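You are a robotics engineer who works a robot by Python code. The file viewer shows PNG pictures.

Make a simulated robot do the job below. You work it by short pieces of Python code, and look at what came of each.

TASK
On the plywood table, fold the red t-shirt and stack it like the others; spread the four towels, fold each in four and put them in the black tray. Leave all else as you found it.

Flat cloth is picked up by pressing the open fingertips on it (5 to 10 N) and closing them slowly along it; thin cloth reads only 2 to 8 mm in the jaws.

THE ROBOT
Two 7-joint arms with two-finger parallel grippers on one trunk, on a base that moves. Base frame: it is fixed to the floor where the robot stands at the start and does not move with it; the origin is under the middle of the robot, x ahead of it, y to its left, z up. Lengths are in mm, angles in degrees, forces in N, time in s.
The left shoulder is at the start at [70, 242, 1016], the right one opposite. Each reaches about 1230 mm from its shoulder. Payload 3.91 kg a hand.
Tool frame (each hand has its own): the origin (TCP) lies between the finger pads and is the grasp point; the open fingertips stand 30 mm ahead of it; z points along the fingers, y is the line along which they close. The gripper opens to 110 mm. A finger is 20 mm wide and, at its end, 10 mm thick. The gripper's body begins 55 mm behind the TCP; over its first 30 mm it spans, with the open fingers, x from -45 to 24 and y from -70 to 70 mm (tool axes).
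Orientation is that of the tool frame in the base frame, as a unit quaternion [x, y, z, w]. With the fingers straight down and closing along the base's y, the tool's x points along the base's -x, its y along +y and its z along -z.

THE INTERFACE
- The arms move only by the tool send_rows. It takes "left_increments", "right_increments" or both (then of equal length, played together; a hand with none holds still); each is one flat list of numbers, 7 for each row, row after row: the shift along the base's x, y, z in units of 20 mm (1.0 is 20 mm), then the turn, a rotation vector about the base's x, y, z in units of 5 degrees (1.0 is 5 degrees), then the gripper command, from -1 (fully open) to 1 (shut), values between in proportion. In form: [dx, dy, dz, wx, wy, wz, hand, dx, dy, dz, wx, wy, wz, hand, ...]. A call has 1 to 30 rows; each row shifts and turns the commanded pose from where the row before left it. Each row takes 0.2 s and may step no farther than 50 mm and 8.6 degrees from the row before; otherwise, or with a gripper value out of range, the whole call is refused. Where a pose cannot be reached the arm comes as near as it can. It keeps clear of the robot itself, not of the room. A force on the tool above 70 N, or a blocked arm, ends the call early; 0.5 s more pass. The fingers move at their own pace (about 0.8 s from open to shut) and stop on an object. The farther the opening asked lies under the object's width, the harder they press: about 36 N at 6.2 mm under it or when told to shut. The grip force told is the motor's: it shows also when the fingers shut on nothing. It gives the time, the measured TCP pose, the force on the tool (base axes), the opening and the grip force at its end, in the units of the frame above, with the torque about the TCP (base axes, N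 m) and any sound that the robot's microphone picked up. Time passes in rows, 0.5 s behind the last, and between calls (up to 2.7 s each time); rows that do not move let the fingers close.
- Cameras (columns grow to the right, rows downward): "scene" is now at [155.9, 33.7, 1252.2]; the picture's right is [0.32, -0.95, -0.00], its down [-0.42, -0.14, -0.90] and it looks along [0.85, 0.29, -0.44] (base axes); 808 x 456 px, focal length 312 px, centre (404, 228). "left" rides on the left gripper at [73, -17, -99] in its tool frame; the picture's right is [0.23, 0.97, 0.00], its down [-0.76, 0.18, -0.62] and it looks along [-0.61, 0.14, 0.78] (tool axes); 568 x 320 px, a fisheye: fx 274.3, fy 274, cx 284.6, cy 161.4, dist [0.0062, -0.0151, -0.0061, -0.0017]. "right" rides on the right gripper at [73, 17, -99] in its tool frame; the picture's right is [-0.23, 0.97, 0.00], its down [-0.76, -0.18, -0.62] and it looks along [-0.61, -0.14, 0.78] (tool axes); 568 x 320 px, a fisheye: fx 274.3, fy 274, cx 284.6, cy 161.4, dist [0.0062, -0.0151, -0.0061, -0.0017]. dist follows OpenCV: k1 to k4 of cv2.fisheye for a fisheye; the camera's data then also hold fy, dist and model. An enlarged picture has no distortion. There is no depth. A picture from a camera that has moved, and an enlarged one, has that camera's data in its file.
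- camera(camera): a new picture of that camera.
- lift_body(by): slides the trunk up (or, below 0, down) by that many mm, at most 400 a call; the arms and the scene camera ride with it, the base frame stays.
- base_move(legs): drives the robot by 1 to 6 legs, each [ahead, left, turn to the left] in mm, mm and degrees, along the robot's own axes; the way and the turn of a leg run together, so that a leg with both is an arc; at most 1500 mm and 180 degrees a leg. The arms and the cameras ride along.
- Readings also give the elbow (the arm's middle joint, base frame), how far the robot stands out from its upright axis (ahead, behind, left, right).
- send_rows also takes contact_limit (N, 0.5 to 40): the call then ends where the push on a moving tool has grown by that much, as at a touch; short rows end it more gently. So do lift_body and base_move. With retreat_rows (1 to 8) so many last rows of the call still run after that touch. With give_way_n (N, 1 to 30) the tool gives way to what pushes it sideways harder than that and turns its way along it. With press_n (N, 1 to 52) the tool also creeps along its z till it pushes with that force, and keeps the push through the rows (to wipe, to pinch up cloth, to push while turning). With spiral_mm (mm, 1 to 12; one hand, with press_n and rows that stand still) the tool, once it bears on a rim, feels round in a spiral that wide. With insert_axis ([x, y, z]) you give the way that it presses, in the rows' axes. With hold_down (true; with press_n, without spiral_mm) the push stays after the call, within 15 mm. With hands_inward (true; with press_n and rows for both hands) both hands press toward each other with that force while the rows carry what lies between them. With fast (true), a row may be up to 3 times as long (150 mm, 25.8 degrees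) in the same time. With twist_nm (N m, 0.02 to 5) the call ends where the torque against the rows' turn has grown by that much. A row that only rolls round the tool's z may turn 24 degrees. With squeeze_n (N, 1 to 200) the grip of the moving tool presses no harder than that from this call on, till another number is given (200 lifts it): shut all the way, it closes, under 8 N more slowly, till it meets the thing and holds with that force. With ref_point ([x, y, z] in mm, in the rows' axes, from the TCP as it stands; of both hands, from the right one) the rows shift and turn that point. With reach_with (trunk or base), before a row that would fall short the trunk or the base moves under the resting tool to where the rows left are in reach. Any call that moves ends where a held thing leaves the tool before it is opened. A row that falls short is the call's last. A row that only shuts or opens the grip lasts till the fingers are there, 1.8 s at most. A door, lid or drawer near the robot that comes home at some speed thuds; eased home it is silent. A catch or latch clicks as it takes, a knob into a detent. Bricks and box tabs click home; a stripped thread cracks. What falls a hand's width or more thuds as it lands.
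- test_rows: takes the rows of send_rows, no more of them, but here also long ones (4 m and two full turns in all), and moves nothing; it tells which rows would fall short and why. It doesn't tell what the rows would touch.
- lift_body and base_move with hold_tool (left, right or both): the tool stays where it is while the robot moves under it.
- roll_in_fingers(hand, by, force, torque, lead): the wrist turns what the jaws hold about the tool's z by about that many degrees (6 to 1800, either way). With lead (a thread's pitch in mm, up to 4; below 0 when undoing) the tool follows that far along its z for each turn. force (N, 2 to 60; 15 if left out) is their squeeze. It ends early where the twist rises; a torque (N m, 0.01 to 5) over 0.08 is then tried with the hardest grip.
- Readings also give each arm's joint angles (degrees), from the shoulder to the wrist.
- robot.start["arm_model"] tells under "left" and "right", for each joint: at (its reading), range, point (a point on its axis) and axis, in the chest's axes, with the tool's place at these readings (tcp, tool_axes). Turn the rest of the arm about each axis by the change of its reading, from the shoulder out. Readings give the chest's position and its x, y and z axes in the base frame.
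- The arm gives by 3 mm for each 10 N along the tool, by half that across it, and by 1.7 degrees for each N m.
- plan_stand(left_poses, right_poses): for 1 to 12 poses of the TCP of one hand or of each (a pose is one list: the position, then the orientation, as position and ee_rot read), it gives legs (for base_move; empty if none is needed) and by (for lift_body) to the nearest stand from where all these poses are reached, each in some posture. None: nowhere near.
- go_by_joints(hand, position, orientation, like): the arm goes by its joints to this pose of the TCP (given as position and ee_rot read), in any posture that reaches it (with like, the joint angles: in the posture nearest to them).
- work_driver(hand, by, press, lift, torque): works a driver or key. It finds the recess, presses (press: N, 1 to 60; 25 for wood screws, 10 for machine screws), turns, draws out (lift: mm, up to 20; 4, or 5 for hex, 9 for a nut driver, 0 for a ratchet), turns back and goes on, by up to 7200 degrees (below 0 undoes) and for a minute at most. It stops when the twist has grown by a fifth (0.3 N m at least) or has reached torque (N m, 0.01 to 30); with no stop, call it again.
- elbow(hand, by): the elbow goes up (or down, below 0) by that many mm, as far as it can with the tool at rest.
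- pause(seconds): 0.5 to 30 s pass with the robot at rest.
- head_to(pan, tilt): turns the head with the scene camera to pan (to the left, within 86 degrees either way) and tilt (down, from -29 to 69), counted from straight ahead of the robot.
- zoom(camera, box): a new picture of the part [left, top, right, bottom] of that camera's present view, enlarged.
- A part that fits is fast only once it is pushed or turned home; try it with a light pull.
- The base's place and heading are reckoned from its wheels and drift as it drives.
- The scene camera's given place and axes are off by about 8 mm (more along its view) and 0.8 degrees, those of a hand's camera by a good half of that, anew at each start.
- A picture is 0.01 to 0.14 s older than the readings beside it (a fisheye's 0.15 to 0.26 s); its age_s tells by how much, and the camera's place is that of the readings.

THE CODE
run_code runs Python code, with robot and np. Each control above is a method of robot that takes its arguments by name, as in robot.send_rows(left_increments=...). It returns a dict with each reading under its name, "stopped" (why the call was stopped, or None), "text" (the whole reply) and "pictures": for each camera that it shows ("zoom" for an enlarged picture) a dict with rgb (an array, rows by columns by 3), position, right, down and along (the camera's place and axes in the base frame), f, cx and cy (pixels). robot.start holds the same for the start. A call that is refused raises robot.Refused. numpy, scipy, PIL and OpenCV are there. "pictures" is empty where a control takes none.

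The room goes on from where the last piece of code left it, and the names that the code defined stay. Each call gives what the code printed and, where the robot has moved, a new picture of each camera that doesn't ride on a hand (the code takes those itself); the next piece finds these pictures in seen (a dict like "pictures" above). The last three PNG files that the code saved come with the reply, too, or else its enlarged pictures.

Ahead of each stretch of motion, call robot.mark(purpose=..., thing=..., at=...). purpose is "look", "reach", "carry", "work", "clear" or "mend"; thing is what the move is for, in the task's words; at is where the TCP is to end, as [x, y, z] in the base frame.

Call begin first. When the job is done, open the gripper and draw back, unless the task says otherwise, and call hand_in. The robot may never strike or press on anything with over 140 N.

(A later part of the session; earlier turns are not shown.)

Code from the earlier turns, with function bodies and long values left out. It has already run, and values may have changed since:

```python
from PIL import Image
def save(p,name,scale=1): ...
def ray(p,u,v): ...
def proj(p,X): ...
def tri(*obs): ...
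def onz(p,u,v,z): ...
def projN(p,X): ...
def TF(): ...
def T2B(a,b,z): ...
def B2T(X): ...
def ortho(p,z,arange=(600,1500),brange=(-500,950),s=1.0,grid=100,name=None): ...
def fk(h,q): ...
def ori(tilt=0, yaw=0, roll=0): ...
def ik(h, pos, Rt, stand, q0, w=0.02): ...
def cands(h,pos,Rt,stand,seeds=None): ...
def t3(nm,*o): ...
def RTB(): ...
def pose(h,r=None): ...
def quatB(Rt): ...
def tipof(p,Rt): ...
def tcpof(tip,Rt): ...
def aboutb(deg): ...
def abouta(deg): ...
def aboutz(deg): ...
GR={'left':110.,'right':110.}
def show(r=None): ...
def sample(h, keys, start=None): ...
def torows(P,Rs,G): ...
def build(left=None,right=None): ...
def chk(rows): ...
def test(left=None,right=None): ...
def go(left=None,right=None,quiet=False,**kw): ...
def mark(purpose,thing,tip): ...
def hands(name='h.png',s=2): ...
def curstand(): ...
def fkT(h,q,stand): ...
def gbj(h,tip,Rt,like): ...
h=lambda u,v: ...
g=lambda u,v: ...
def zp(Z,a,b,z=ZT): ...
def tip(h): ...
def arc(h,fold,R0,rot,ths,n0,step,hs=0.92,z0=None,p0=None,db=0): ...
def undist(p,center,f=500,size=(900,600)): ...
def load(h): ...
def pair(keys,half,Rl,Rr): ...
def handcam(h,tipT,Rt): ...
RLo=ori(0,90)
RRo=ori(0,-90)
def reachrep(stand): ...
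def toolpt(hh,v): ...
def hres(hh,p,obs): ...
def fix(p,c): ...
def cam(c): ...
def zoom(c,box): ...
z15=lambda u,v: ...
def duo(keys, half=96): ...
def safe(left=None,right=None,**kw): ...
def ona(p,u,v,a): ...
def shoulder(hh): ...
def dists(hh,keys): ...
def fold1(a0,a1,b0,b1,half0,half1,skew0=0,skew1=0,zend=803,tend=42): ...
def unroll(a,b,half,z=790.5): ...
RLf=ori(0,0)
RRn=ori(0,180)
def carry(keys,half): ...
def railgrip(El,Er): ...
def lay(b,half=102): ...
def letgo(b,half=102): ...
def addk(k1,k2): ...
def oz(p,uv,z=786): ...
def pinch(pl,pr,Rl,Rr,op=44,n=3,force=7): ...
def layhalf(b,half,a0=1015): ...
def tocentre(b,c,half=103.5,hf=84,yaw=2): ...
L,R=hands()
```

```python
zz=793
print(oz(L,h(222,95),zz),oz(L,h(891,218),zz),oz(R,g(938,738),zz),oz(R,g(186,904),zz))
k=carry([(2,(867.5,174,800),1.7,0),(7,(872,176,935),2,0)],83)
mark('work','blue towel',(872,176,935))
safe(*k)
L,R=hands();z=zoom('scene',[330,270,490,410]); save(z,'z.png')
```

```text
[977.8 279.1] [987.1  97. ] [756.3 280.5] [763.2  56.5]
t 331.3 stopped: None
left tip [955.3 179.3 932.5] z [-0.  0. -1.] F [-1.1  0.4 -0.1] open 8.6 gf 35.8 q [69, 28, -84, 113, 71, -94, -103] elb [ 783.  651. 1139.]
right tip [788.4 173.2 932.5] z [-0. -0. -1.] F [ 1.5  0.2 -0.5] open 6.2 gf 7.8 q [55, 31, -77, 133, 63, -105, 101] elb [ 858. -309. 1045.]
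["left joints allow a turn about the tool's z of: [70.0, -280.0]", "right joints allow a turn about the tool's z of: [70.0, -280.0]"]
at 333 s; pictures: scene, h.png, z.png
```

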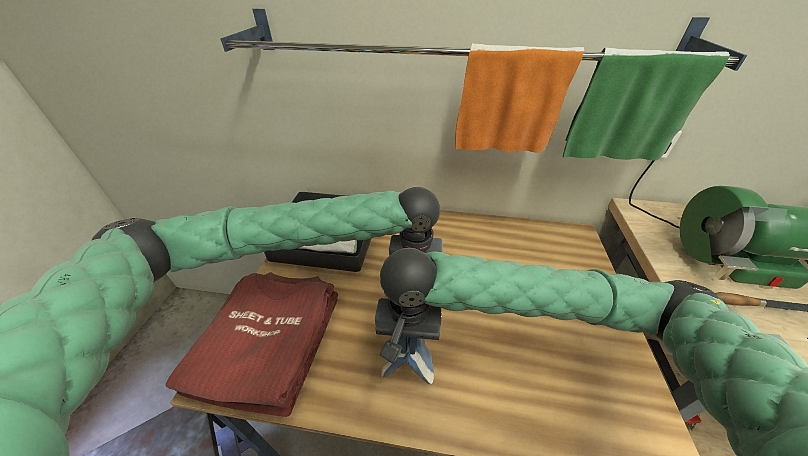

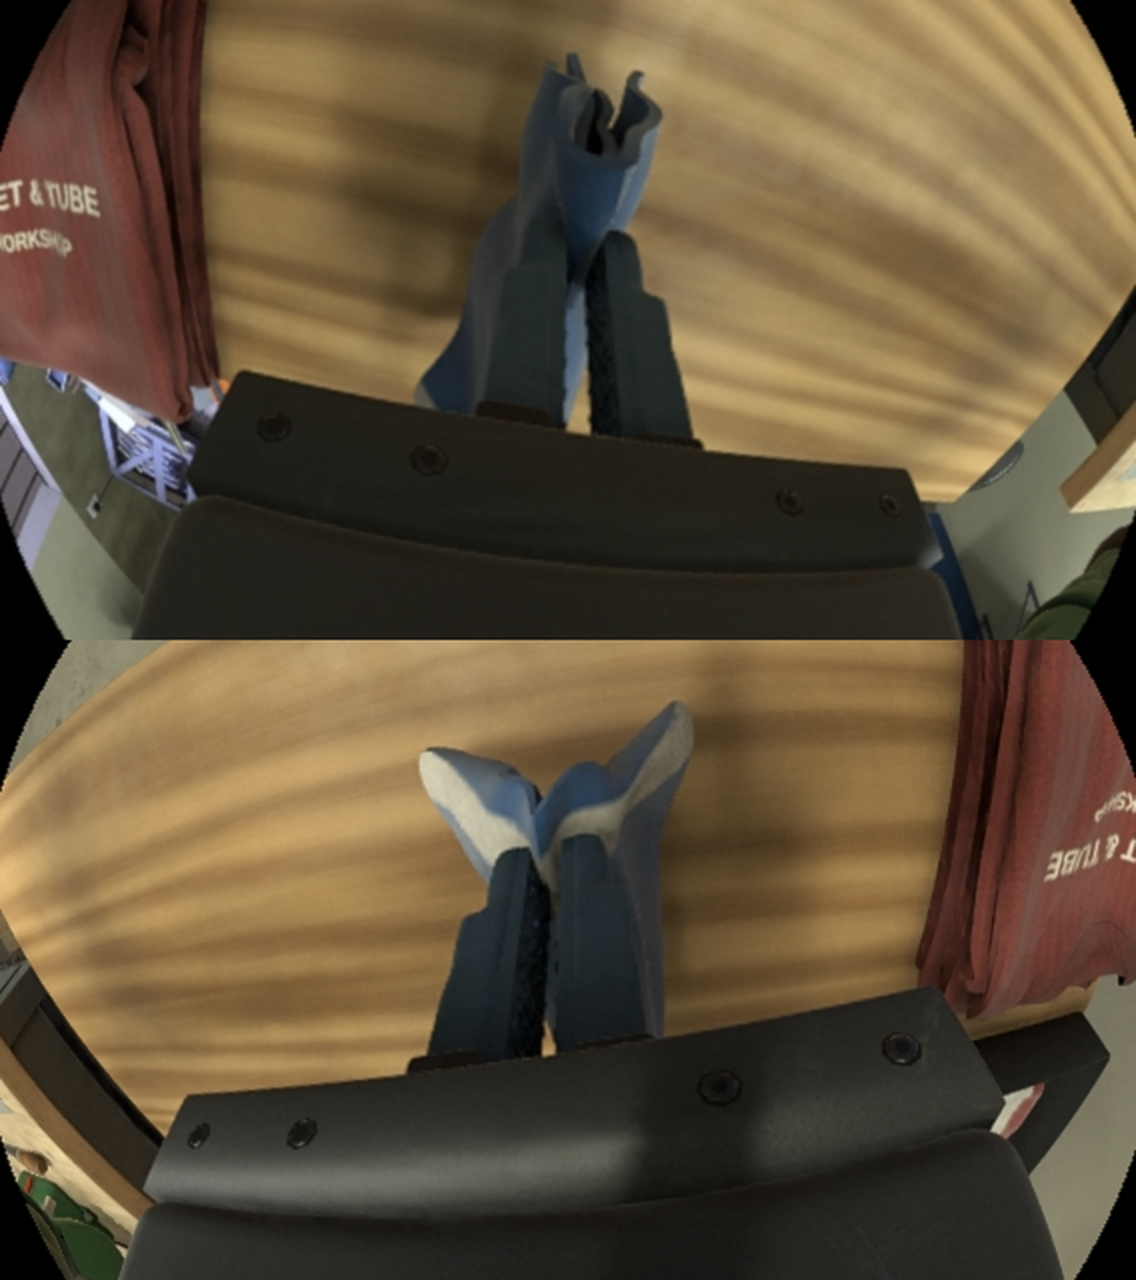

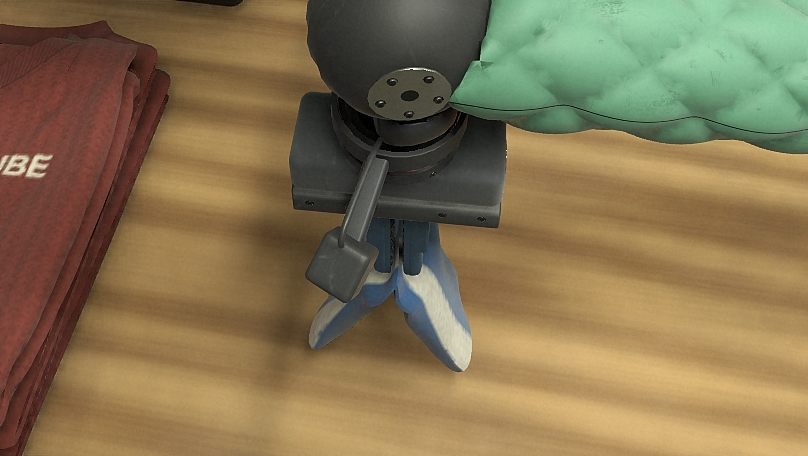

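```python
t3('near leg',(z,312,348),(R,*g(679,704)));t3('far leg',(z,461,371),(R,*g(424,752)))
k=carry([(4,(935,230,985),22,6),(9,(1035,335,992),52,15),(14,(1165,465,985),80,23),(19,(1305,510,960),90,25),(21,(1328,511,935),90,24)],83)
print(dists('left',k[0]),dists('right',k[1]))
mark('carry','blue towel',(1328,511,935))
safe(*k)
L,R=hands();z=zoom('scene',[255,150,395,255]); save(z,'z.png')
```

```text
near leg [774. 229. 815.] [1.0, 1.0]
far leg [763. 124. 849.] [3.7, 3.7]
[642. 640. 639. 640. 644. 647. 652. 658. 666. 676. 690. 706. 725. 745. 764. 790. 819. 849. 874. 893. 910. 923.] [488. 492. 499. 510. 524. 542. 562. 586. 611. 637. 670. 708. 747. 784. 816. 850. 884. 917. 944. 963. 978. 989.]
t 337.6 stopped: None
left tip [1327.8  595.5  934.8] z [ 0.41  0.01 -0.91] F [-0.  -0.3 -0.4] open 8.3 gf 35.9 q [67, 36, -66, 67, 61, -68, -70] elb [ 739.  712. 1153.]
right tip [1328.   428.8  934.4] z [ 0.41 -0.   -0.91] F [0.2 1.3 0.2] open 5.7 gf 6.0 q [80, -2, -91, 49, 60, -71, -24] elb [ 946.   13. 1217.]
["left joints allow a turn about the tool's z of: [100.0, -300.0]", "right joints allow a turn about the tool's z of: [210.0, -140.0]"]
at 339 s; pictures: scene, h.png, z.png
```

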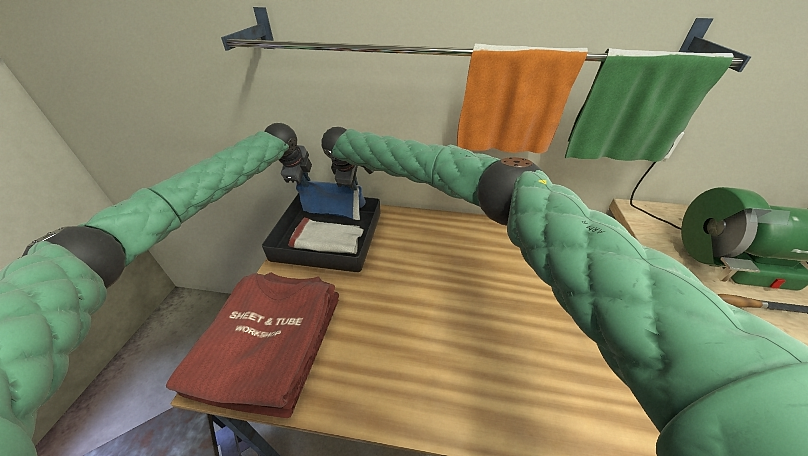

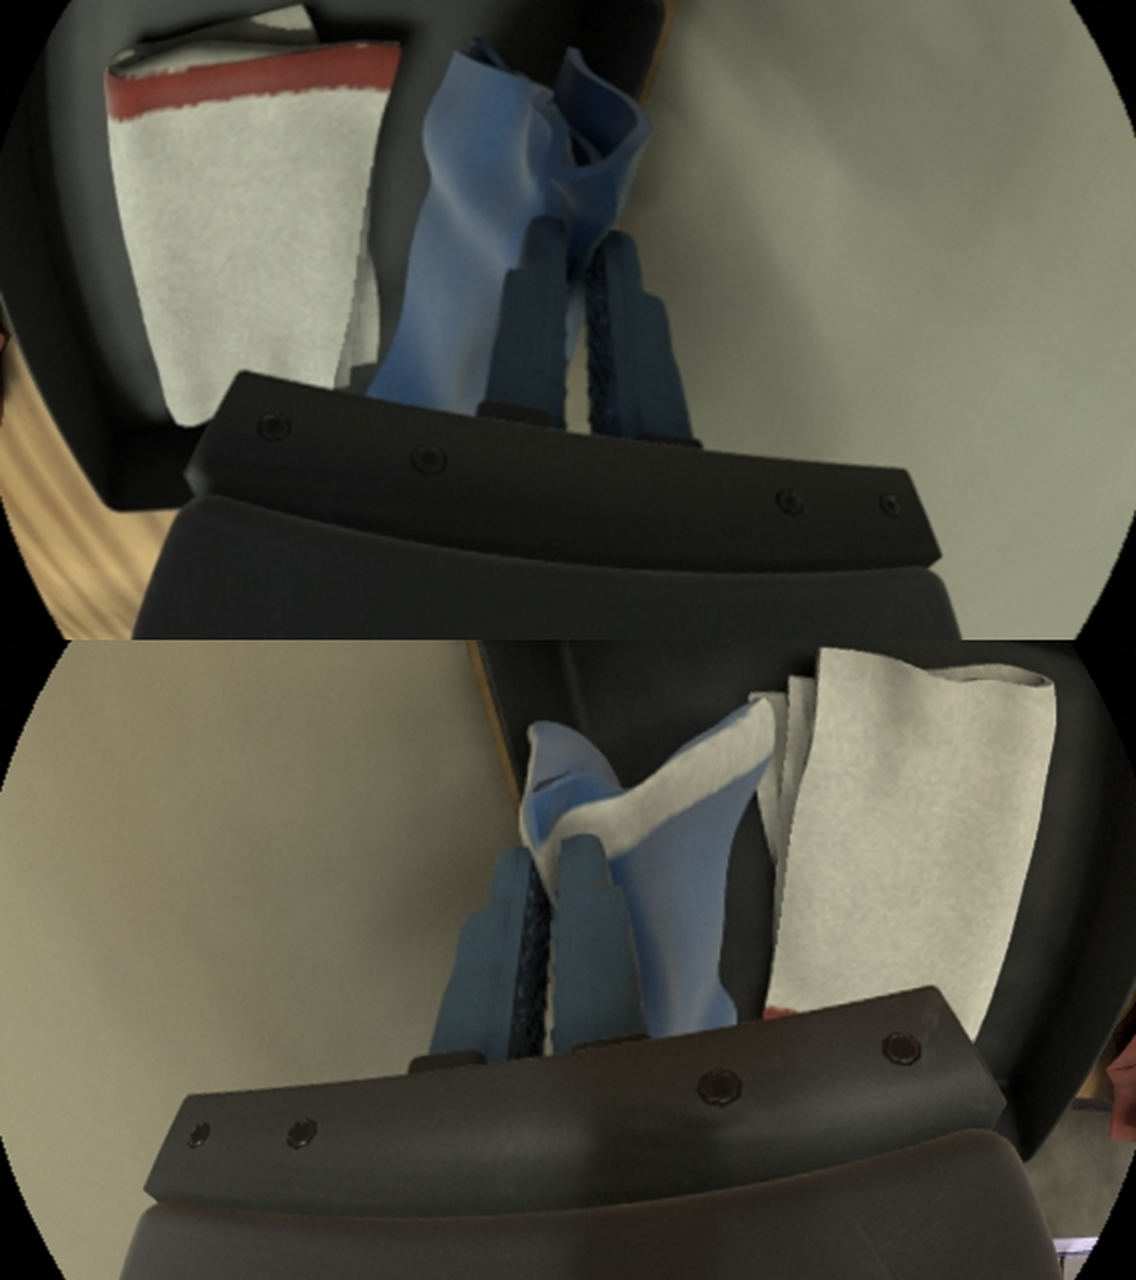

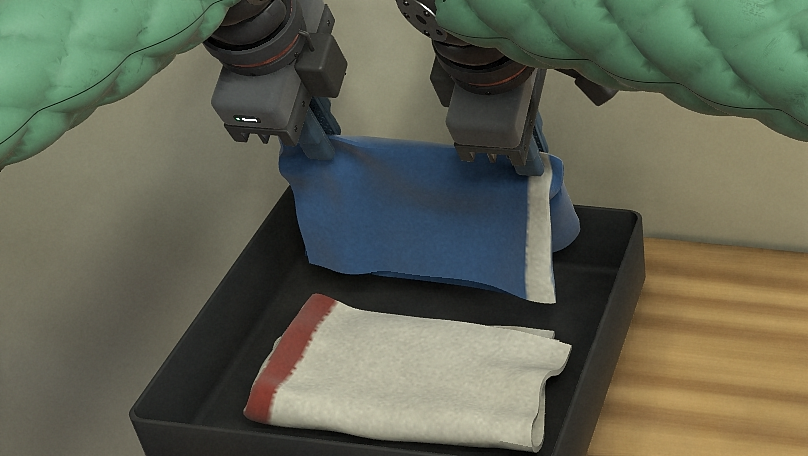

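```python
t3('near-left',(z,309,263),(L,*h(456,52)))
t3('near-right',(z,555,302),(R,*g(764,701)))
t3('far-right',(z,572,243),(R,*g(535,724)))
```

```text
near-left [1313.  625.  824.] [4.1, 4.1]
near-right [1282.  410.  831.] [0.3, 0.3]
far-right [1403.  425.  796.] [3.8, 3.8]
at 339 s; pictures: none, as the robot has not moved
```

```python
k=duo([(3,(1342,511,901),25),(5,(1312,511,897),21),(7,(1270,511,894),18),(9,(1228,511,881),18),(11,(1197,511,856),20),(13,(1180,511,831),23),(14,(1177,511,824),24)],half=83)
mark('carry','blue towel',(1177,511,824))
safe(*k)
L,R=hands();z=zoom('scene',[250,175,390,280]); save(z,'z.png')
```

```text
t 341.8 stopped: None
left tip [1177.   594.1  824.4] z [ 0.4  -0.   -0.91] F [ 0.6 -1.4  1.1] open 8.3 gf 36.3 q [55, 48, -68, 88, 55, -62, -59] elb [ 623.  786. 1104.]
right tip [1176.9  428.6  824.1] z [ 0.41  0.   -0.91] F [0.7 1.5 1.2] open 5.7 gf 6.4 q [74, 4, -98, 71, 52, -73, -5] elb [ 943.  -44. 1157.]
["left joints allow a turn about the tool's z of: [120.0, -290.0]", "right joints allow a turn about the tool's z of: [210.0, -170.0]"]
at 342 s; pictures: scene, h.png, z.png
```

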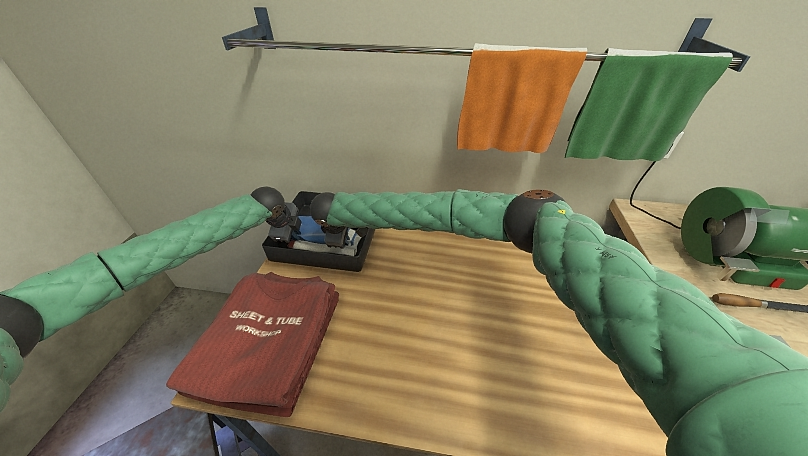

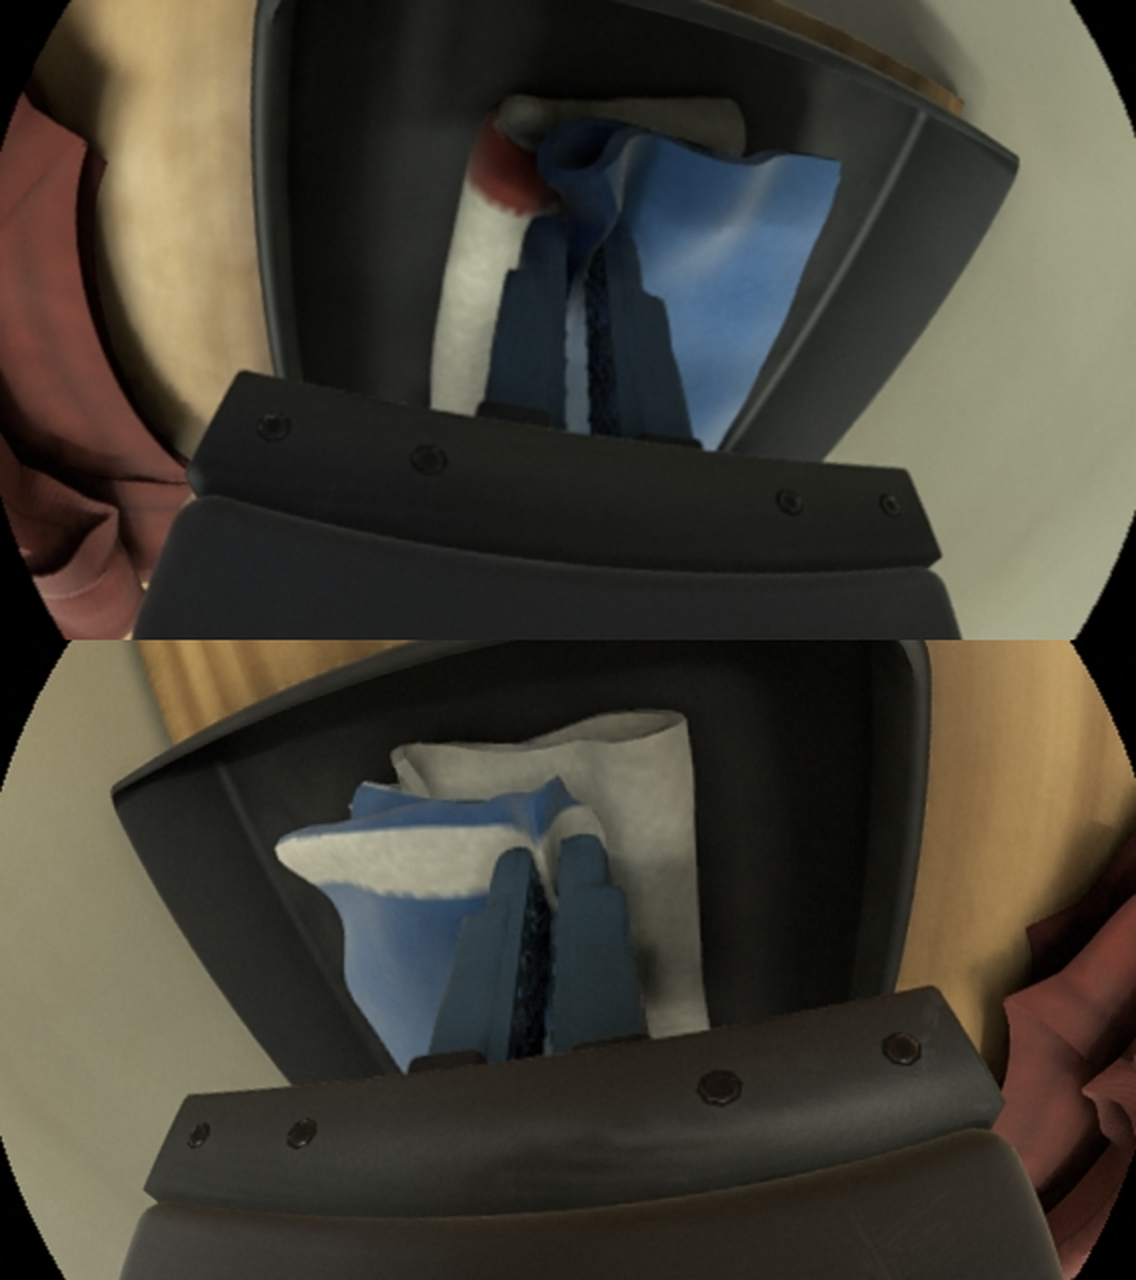

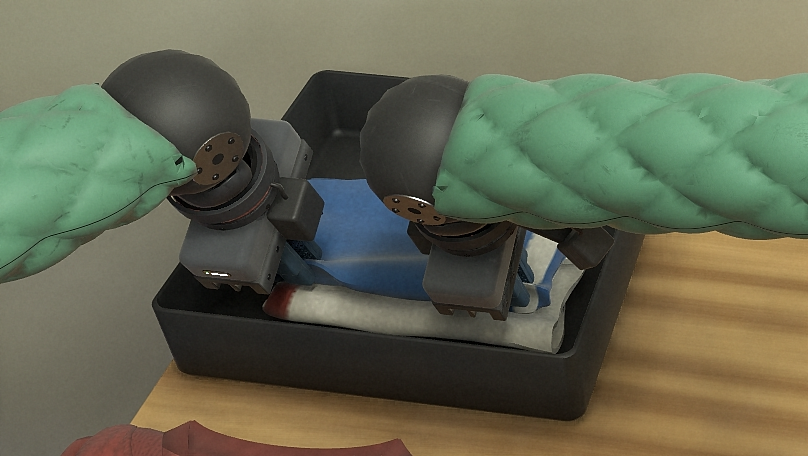

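```python
zr=zoom('right',[125,30,255,150]);im=np.asarray(zr['rgb']).astype(float)
Image.fromarray((255*(im/255)**0.75).astype(np.uint8)).resize((1000,1000),Image.LANCZOS).save('zr.png')
zl=zoom('left',[240,20,430,150]);im=np.asarray(zl['rgb']).astype(float)
Image.fromarray((255*(im/255)**0.65).astype(np.uint8)).resize((1000,1000),Image.LANCZOS).save('zl.png')
for nm,uv,zz in [('blue top R',g(277,850),835),('blue low R',g(360,785),812),('white top R',g(397,750),808),('white fold R',g(686,715),803)]: print(nm,oz(R,uv,zz))
for nm,uv,zz in [('blue top L',h(841,161),820),('white low L',h(740,102),795),('white fold',h(497,103),803)]: print(nm,oz(L,uv,zz))
```

```text
blue top R [1280.1  410.4]
blue low R [1249.6  400. ]
white top R [1230.9  391.6]
white fold R [1140.1  393.5]
blue top L [1276.1  629.3]
white low L [1242.2  635.4]
white fold [1154.6  627. ]
at 342 s; pictures: zr.png, zl.png
```

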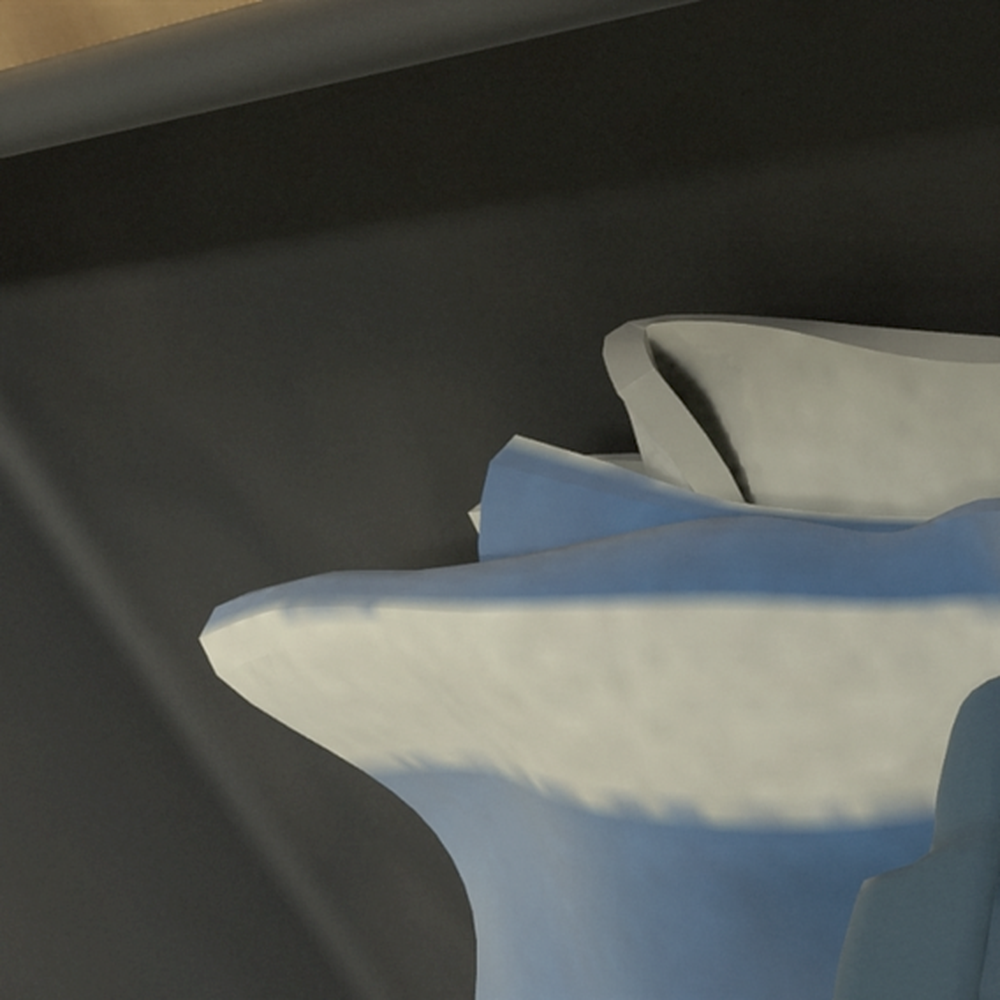

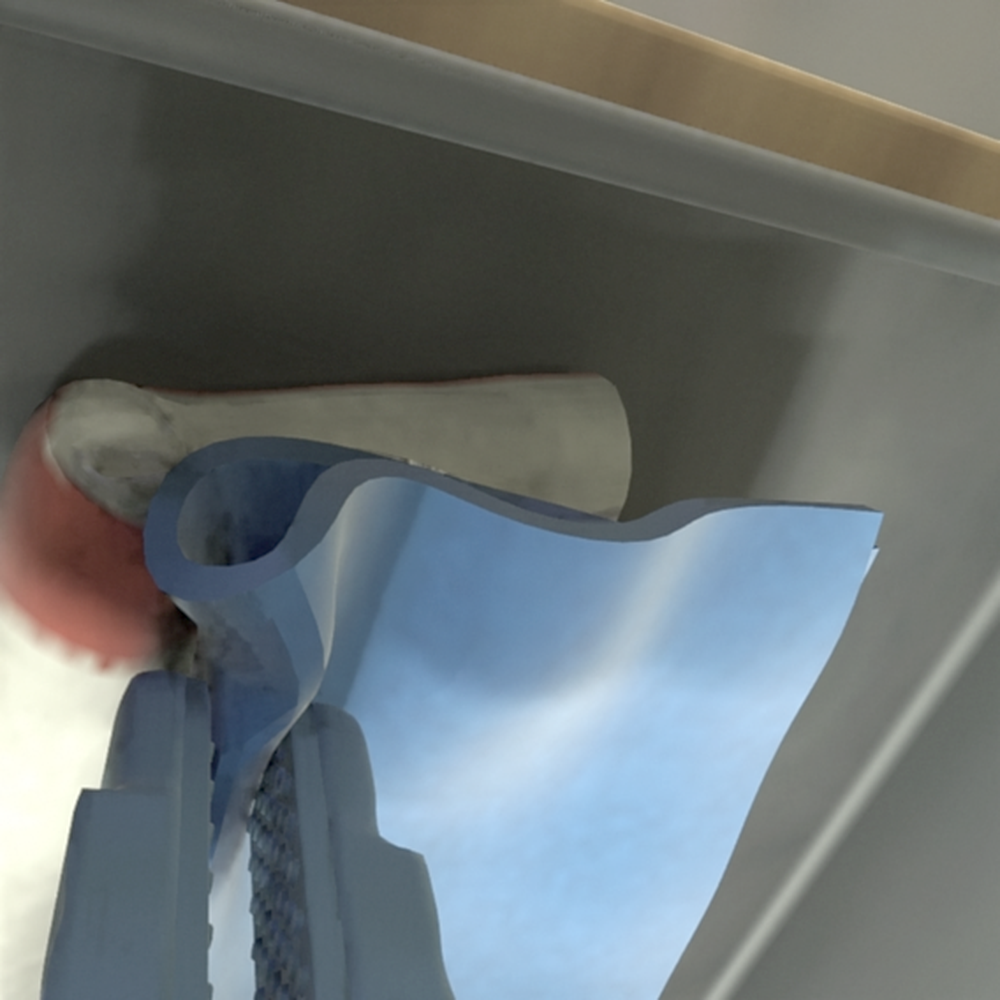

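```python
k=duo([(3,(1195,511,880),20),(6,(1205,511,945),16),(9,(1140,511,985),12),(11,(1100,511,985),10)],half=83)
mark('mend','blue towel',(1100,511,985))
safe(*k)
L,R=hands();z=zoom('scene',[235,170,395,290]); save(z,'z.png')
```

```text
t 345.1 stopped: None
left tip [1100.   593.3  985.5] z [ 0.18  0.   -0.98] F [ 0.3 -0.7  0.2] open 8.3 gf 36.0 q [64, 54, -65, 99, 69, -86, -58] elb [ 609.  823. 1177.]
right tip [1100.2  426.4  985.7] z [ 0.17  0.   -0.99] F [ 0.   0.9 -0.3] open 5.5 gf 5.3 q [80, 8, -88, 83, 70, -88, -6] elb [ 961.  -73. 1223.]
["left joints allow a turn about the tool's z of: [110.0, -250.0]", "right joints allow a turn about the tool's z of: [200.0, -160.0]"]
at 346 s; pictures: scene, h.png, z.png
```

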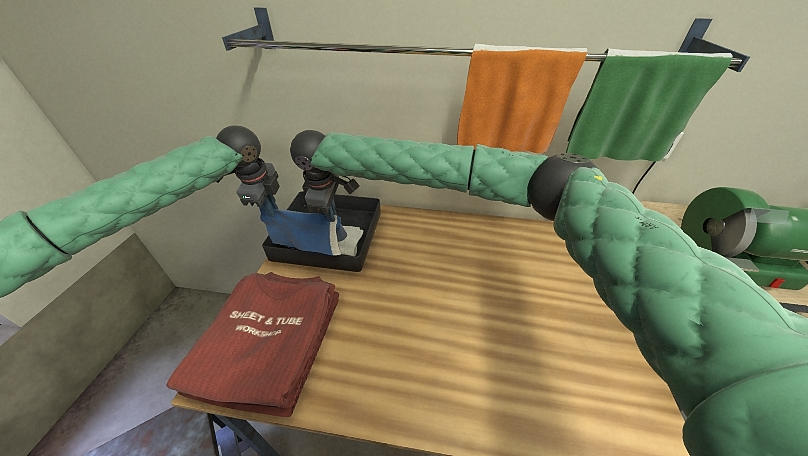

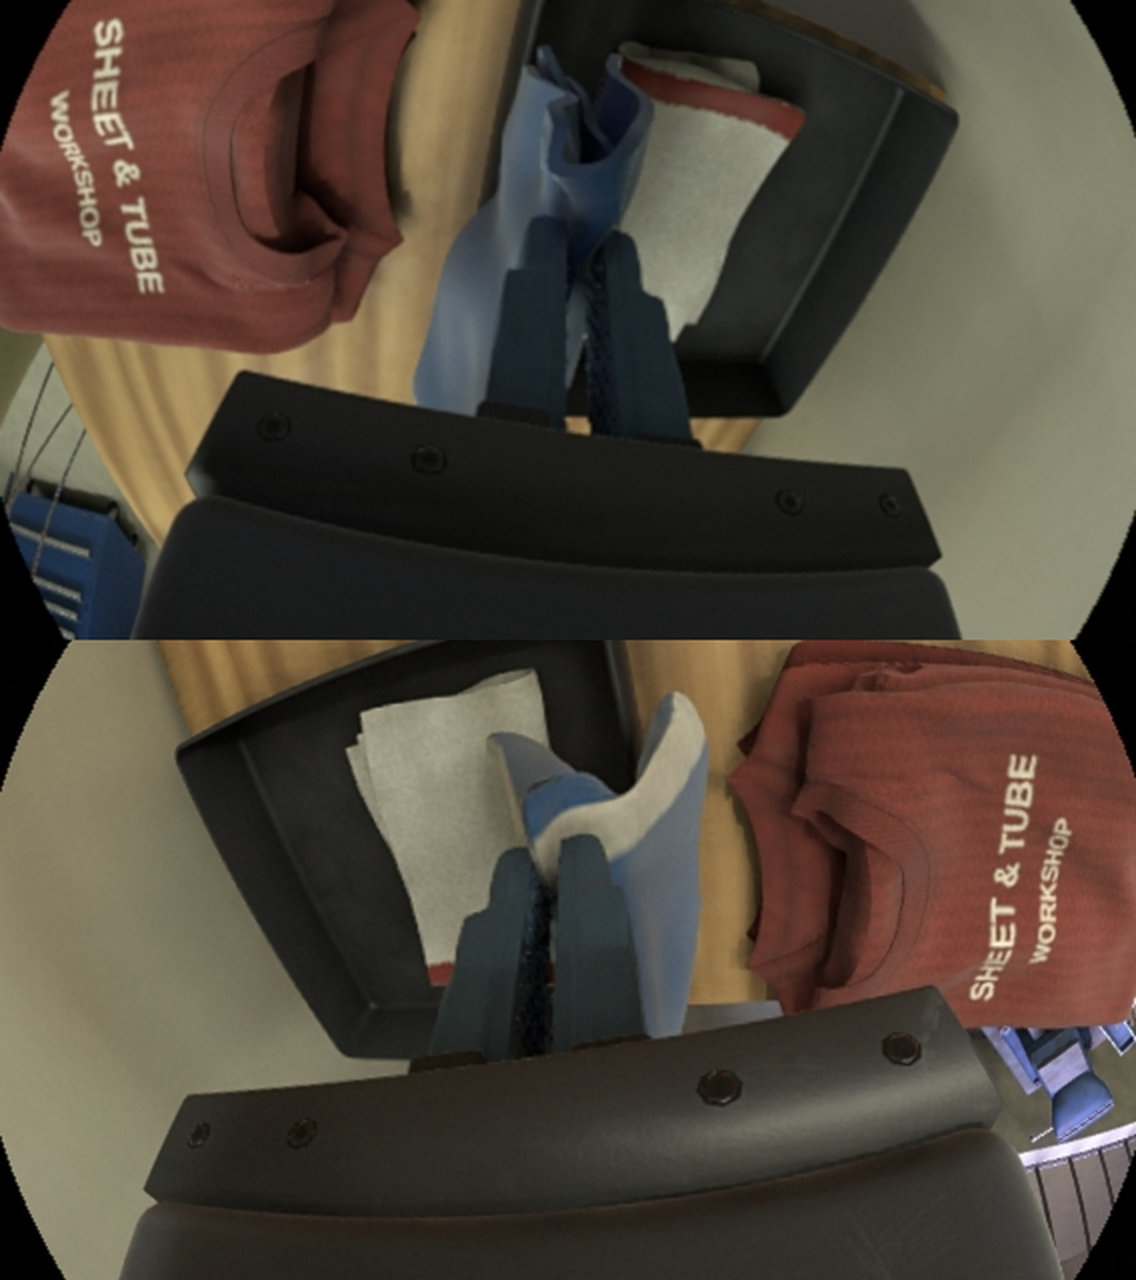

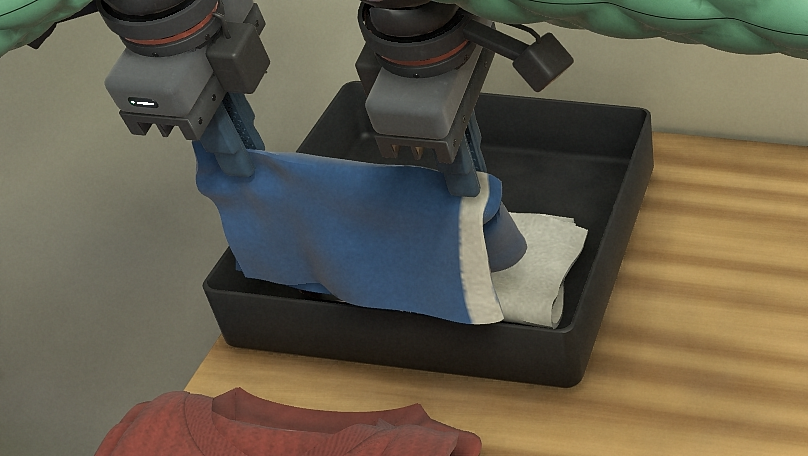

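```python
for uv in [(526,248),(515,264),(495,272)]:
    t3('far-right',(z,*uv),(R,*g(491,738)))
    t3('  alt',(z,*uv),(R,*g(535,742)))
t3('near-right',(z,503,320),(R,*g(672,693)))
t3('near-left',(z,243,277),(L,*h(528,67)))
t3('white topR',(z,588,229),(R,*g(361,714)))
t3('white foldR',(z,556,326),(R,*g(533,672)))
print(oz(L,h(624,48),803),oz(L,h(804,112),805))
```

```text
far-right [1147.  411.  879.] [0.4, 0.4]
  alt [1121.  405.  905.] [5.2, 5.2]
far-right [1157.  422.  851.] [3.9, 3.9]
  alt [1128.  416.  879.] [1.7, 1.7]
far-right [1160.  433.  838.] [12.0, 12.0]
  alt [1131.  427.  865.] [5.8, 5.8]
near-right [1065.  405.  882.] [0.2, 0.2]
near-left [1090.  620.  875.] [4.6, 4.6]
white topR [1252.  392.  809.] [0.1, 0.1]
white foldR [1144.  396.  794.] [1.7, 1.7]
[1155.8  622.7] [1287.   614.6]
at 346 s; pictures: none, as the robot has not moved
```

```python
def hk(keys,b,R0): return [(k[0],(k[1],b,k[2]),aboutb(k[3])@R0)+tuple(k[4:]) for k in keys]
kl=hk([(2,1104,932,8),(4,1120,896,6),(6,1160,890,5),(8,1200,886,5),(10,1235,868,7),(12,1256,845,9),(13,1262,830,10)],593,RLo)
kr=hk([(2,1100,940,8),(4,1110,915,6),(6,1150,917,5),(8,1195,908,5),(10,1235,882,7),(12,1257,850,9),(13,1262,830,10)],428,RRo)
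print(dists('left',kl),dists('right',kr))
mark('carry','blue towel',(1262,511,830))
safe(kl,kr)
L,R=hands();z=zoom('scene',[250,175,390,280]); save(z,'z.png')
```

```text
[741. 751. 762. 776. 792. 811. 834. 854. 873. 888. 903. 913. 922. 928.] [835. 842. 848. 857. 866. 880. 899. 918. 937. 953. 968. 979. 987. 994.]
t 349.8 stopped: None
left tip [1261.8  592.7  830.4] z [ 0.17 -0.   -0.99] F [-0.3 -0.5  1.7] open 8.3 gf 35.5 q [63, 36, -69, 65, 65, -75, -72] elb [ 730.  706. 1120.]
right tip [1262.1  428.7  829.9] z [ 0.17 -0.   -0.98] F [0.6 0.5 0.8] open 5.5 gf 4.8 q [74, -3, -91, 46, 69, -73, -28] elb [ 930.   24. 1165.]
["left joints allow a turn about the tool's z of: [100.0, -300.0]", "right joints allow a turn about the tool's z of: [210.0, -140.0]"]
at 350 s; pictures: scene, h.png, z.png
```

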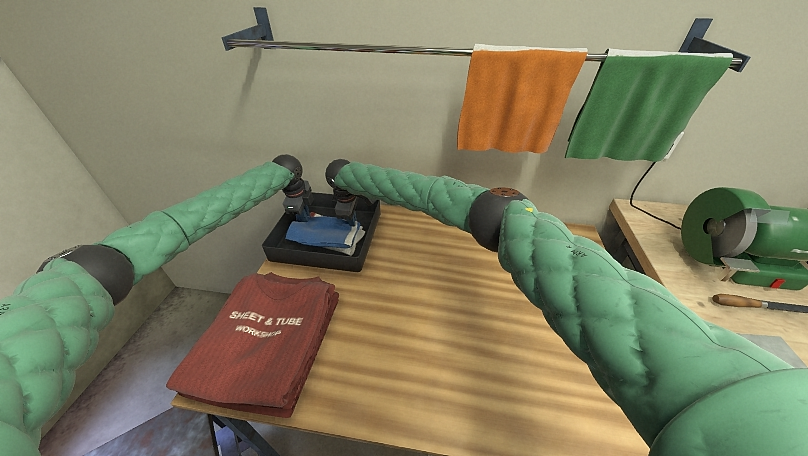

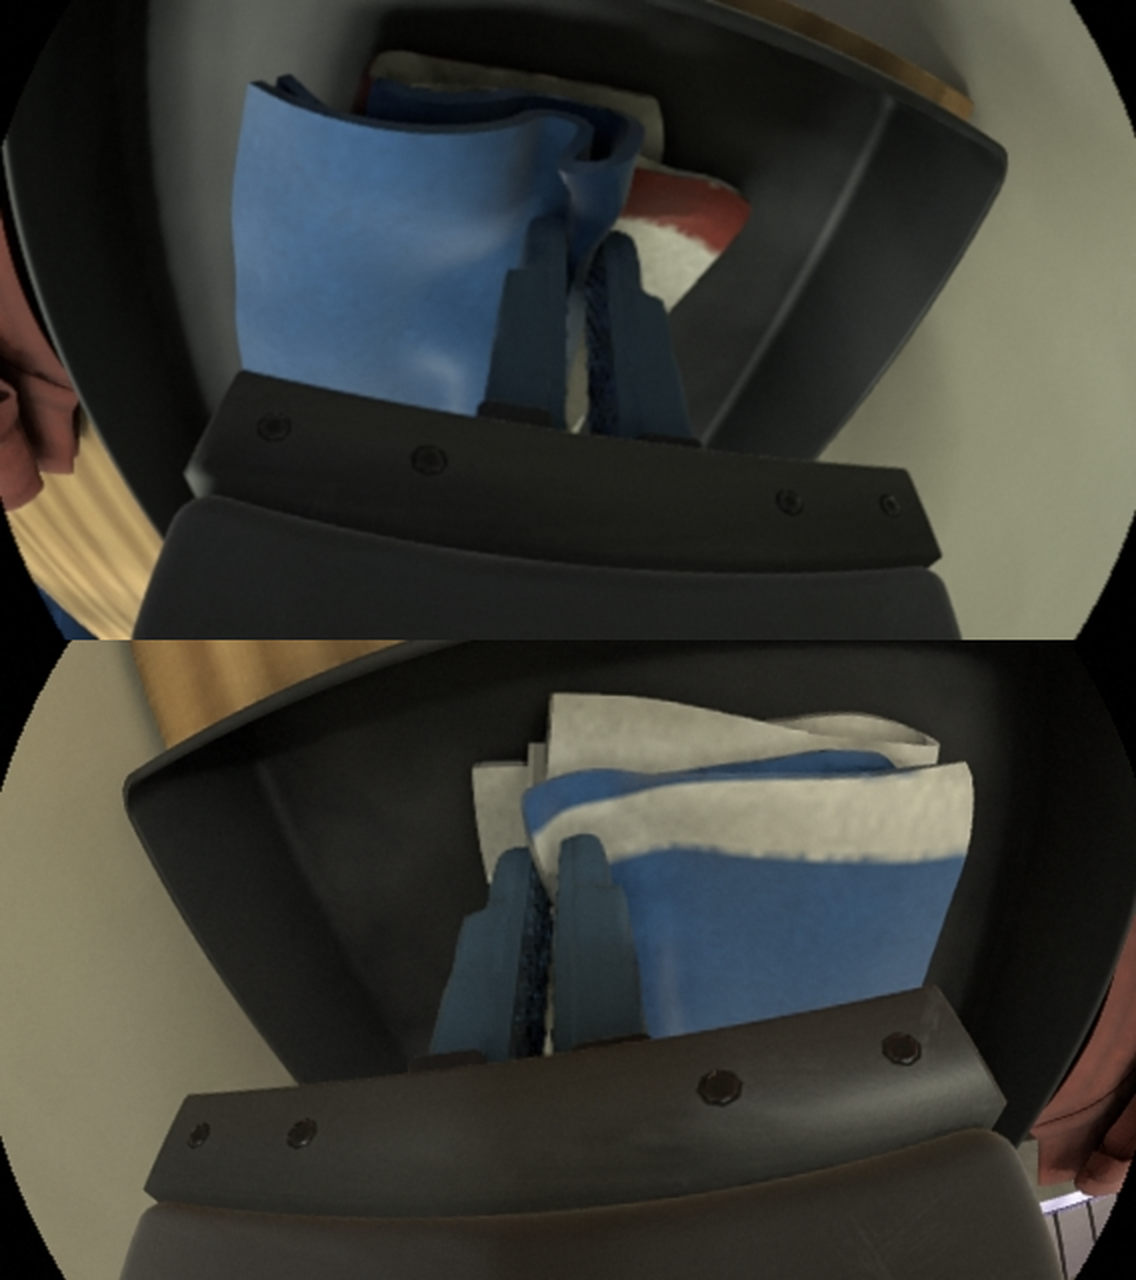

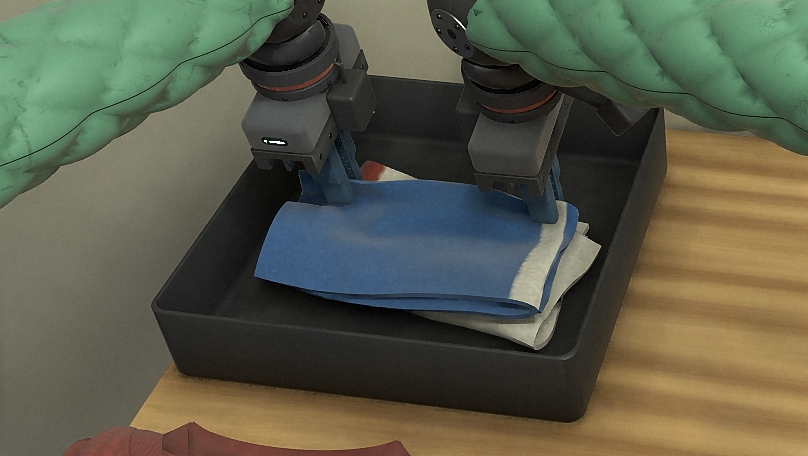

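```python
zl=zoom('left',[110,10,270,110]);im=np.asarray(zl['rgb']).astype(float)
Image.fromarray((255*(im/255)**0.55).astype(np.uint8)).resize((1000,1000),Image.LANCZOS).save('zl.png')
z2=zoom('scene',[280,215,365,263]);im=np.asarray(z2['rgb']).astype(float)
Image.fromarray((255*(im/255)**0.7).astype(np.uint8)).resize((1616,912),Image.LANCZOS).save('z2.png')
t3('blue top L',(z,254,276),(L,*h(250,84)))
t3('blue top R',(z,540,311),(R,*g(966,764)))
t3('white far L',(z,369,161),(L,*h(750,205)))
t3('white top R',(z,601,244),(R,*g(551,694)))
t3('white fold R',(z,537,349),(R,*g(938,745)))
print('blue low L',oz(L,h(372,82),815),'white fold L',oz(L,h(375,60),803),'white low R',oz(R,g(473,764),788))
```

```text
blue top L [1168.  630.  817.] [2.9, 2.9]
blue top R [1151.  405.  830.] [1.0, 1.0]
white far L [1326.  605.  805.] [0.5, 0.5]
white top R [1257.  385.  803.] [0.8, 0.8]
white fold R [1144.  410.  797.] [2.0, 2.0]
blue low L [1202.2  628.9] white fold L [1200.9  631.9] white low R [1292.4  404.6]
at 350 s; pictures: zl.png, z2.png
```

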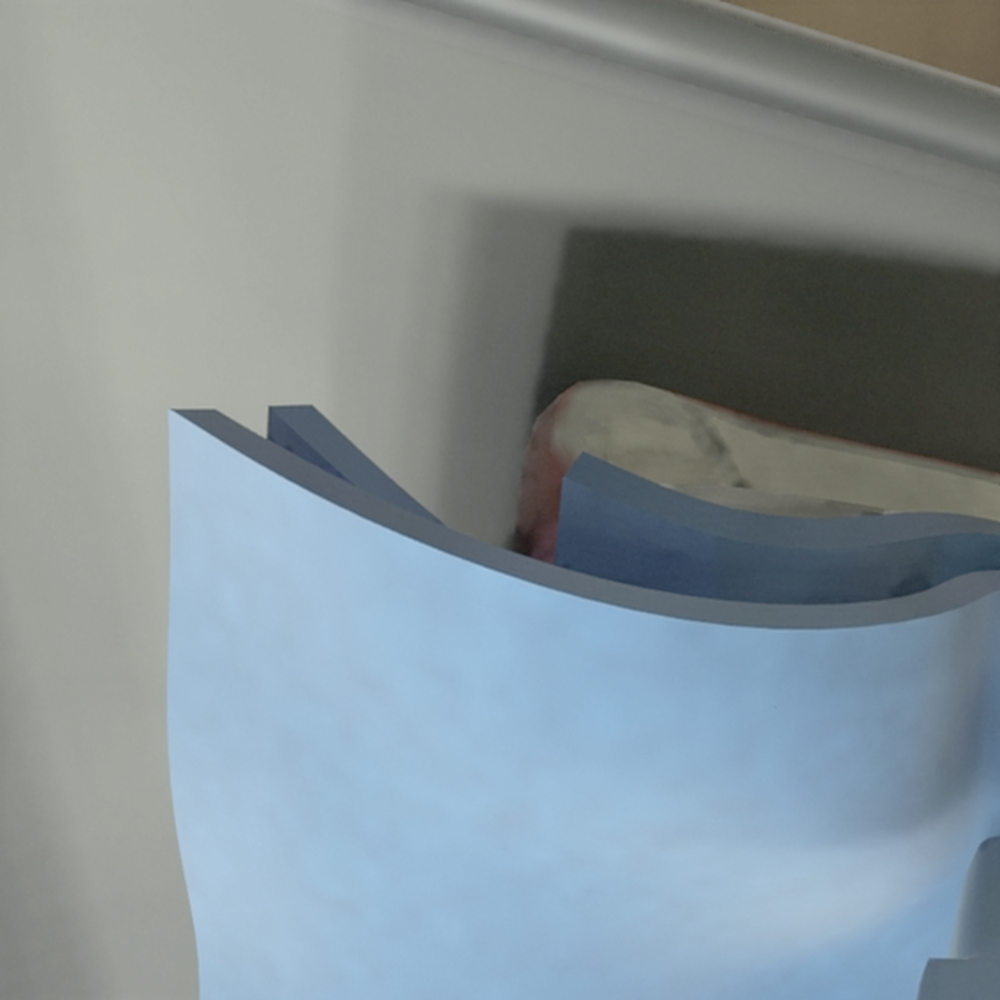

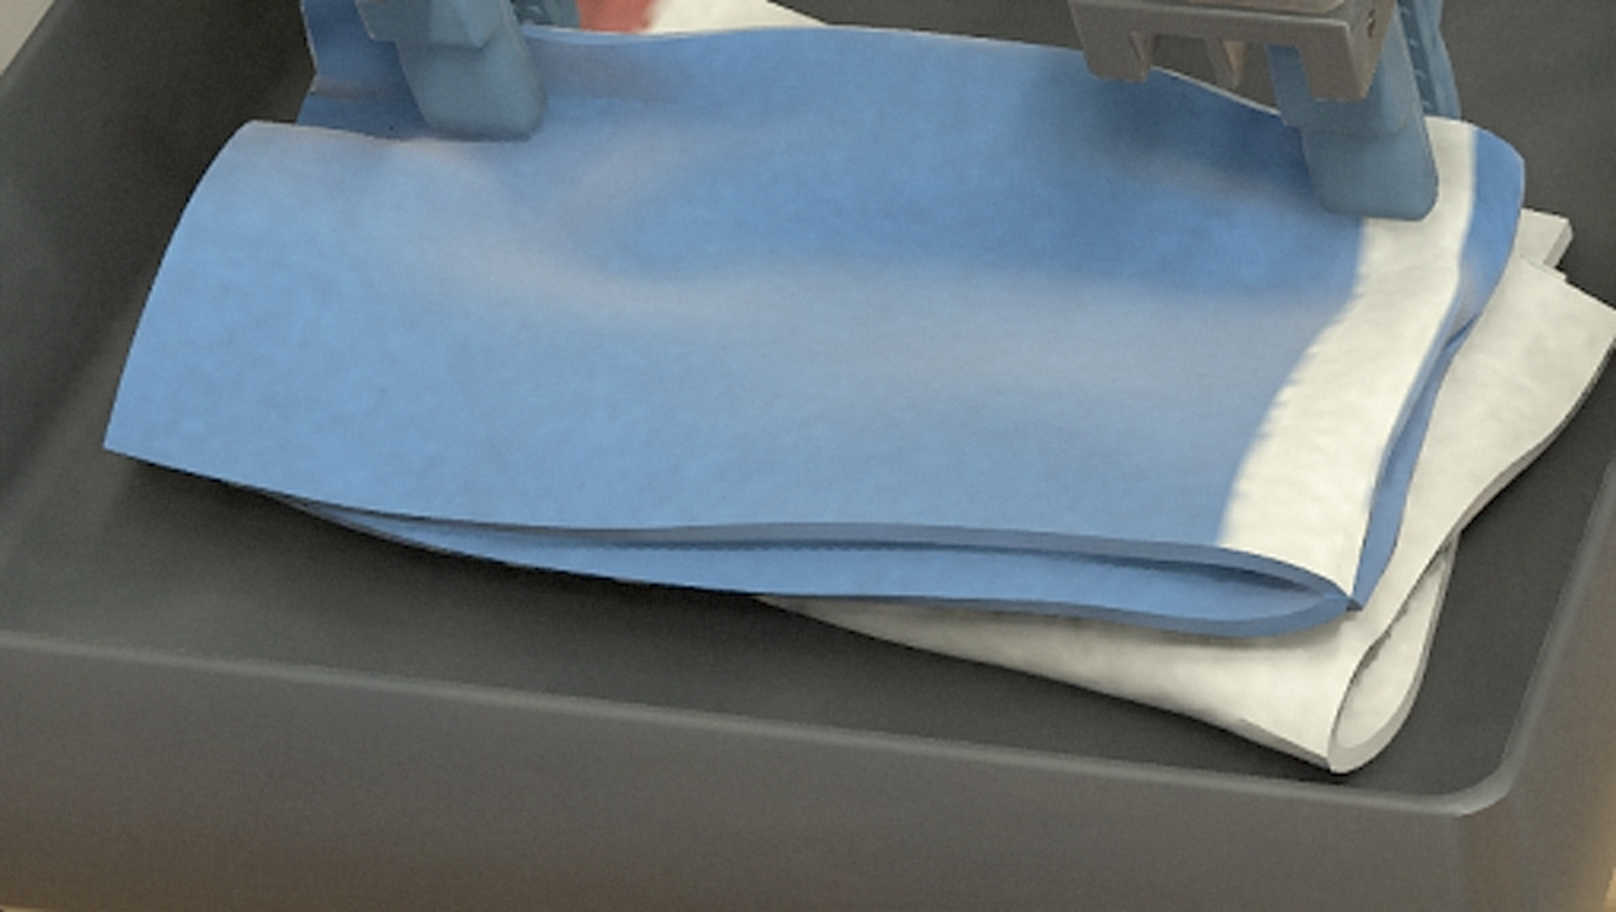

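```python
kl=hk([(2,1280,836,10),(4,1294,832,10),(5,1295,832,10,10),(7,1303,835,10,24),(10,1335,838,12,26),(12,1335,865,14,26),(15,1275,880,14,20)],593,RLo)
kr=hk([(2,1263,831,12),(4,1264,830,13),(5,1265,831,13,8),(7,1273,835,14,24),(10,1298,839,16,26),(12,1298,866,16,26),(15,1235,880,14,20)],428,RRo)
print(dists('left',kl),dists('right',kr))
mark('clear','blue towel',(1255,511,880))
safe(kl,kr)
L,R=hands();z=zoom('scene',[250,175,390,280]); save(z,'z.png')
```

```text
[927. 934. 941. 950. 955. 956. 959. 963. 971. 981. 985. 979. 972. 962. 940. 912.] [ 993.  990.  987.  986.  985.  986.  986.  988.  993. 1000. 1002.  999.  995.  988.  970.  947.]
t 354.1 stopped: None
left tip [1274.3  594.9  879.8] z [ 0.24 -0.   -0.97] F [ 0.3 -0.2  0.2] open 20.3 gf 0.1 q [65, 37, -68, 68, 64, -74, -70] elb [ 725.  720. 1138.]
right tip [1234.5  427.4  880.1] z [ 0.24  0.   -0.97] F [0.3 0.8 0.3] open 20.3 gf 0.0 q [76, 2, -92, 60, 65, -76, -20] elb [ 947.  -20. 1188.]
["left joints allow a turn about the tool's z of: [100.0, -300.0]", "right joints allow a turn about the tool's z of: [220.0, -150.0]"]
at 354 s; pictures: scene, h.png, z.png
```

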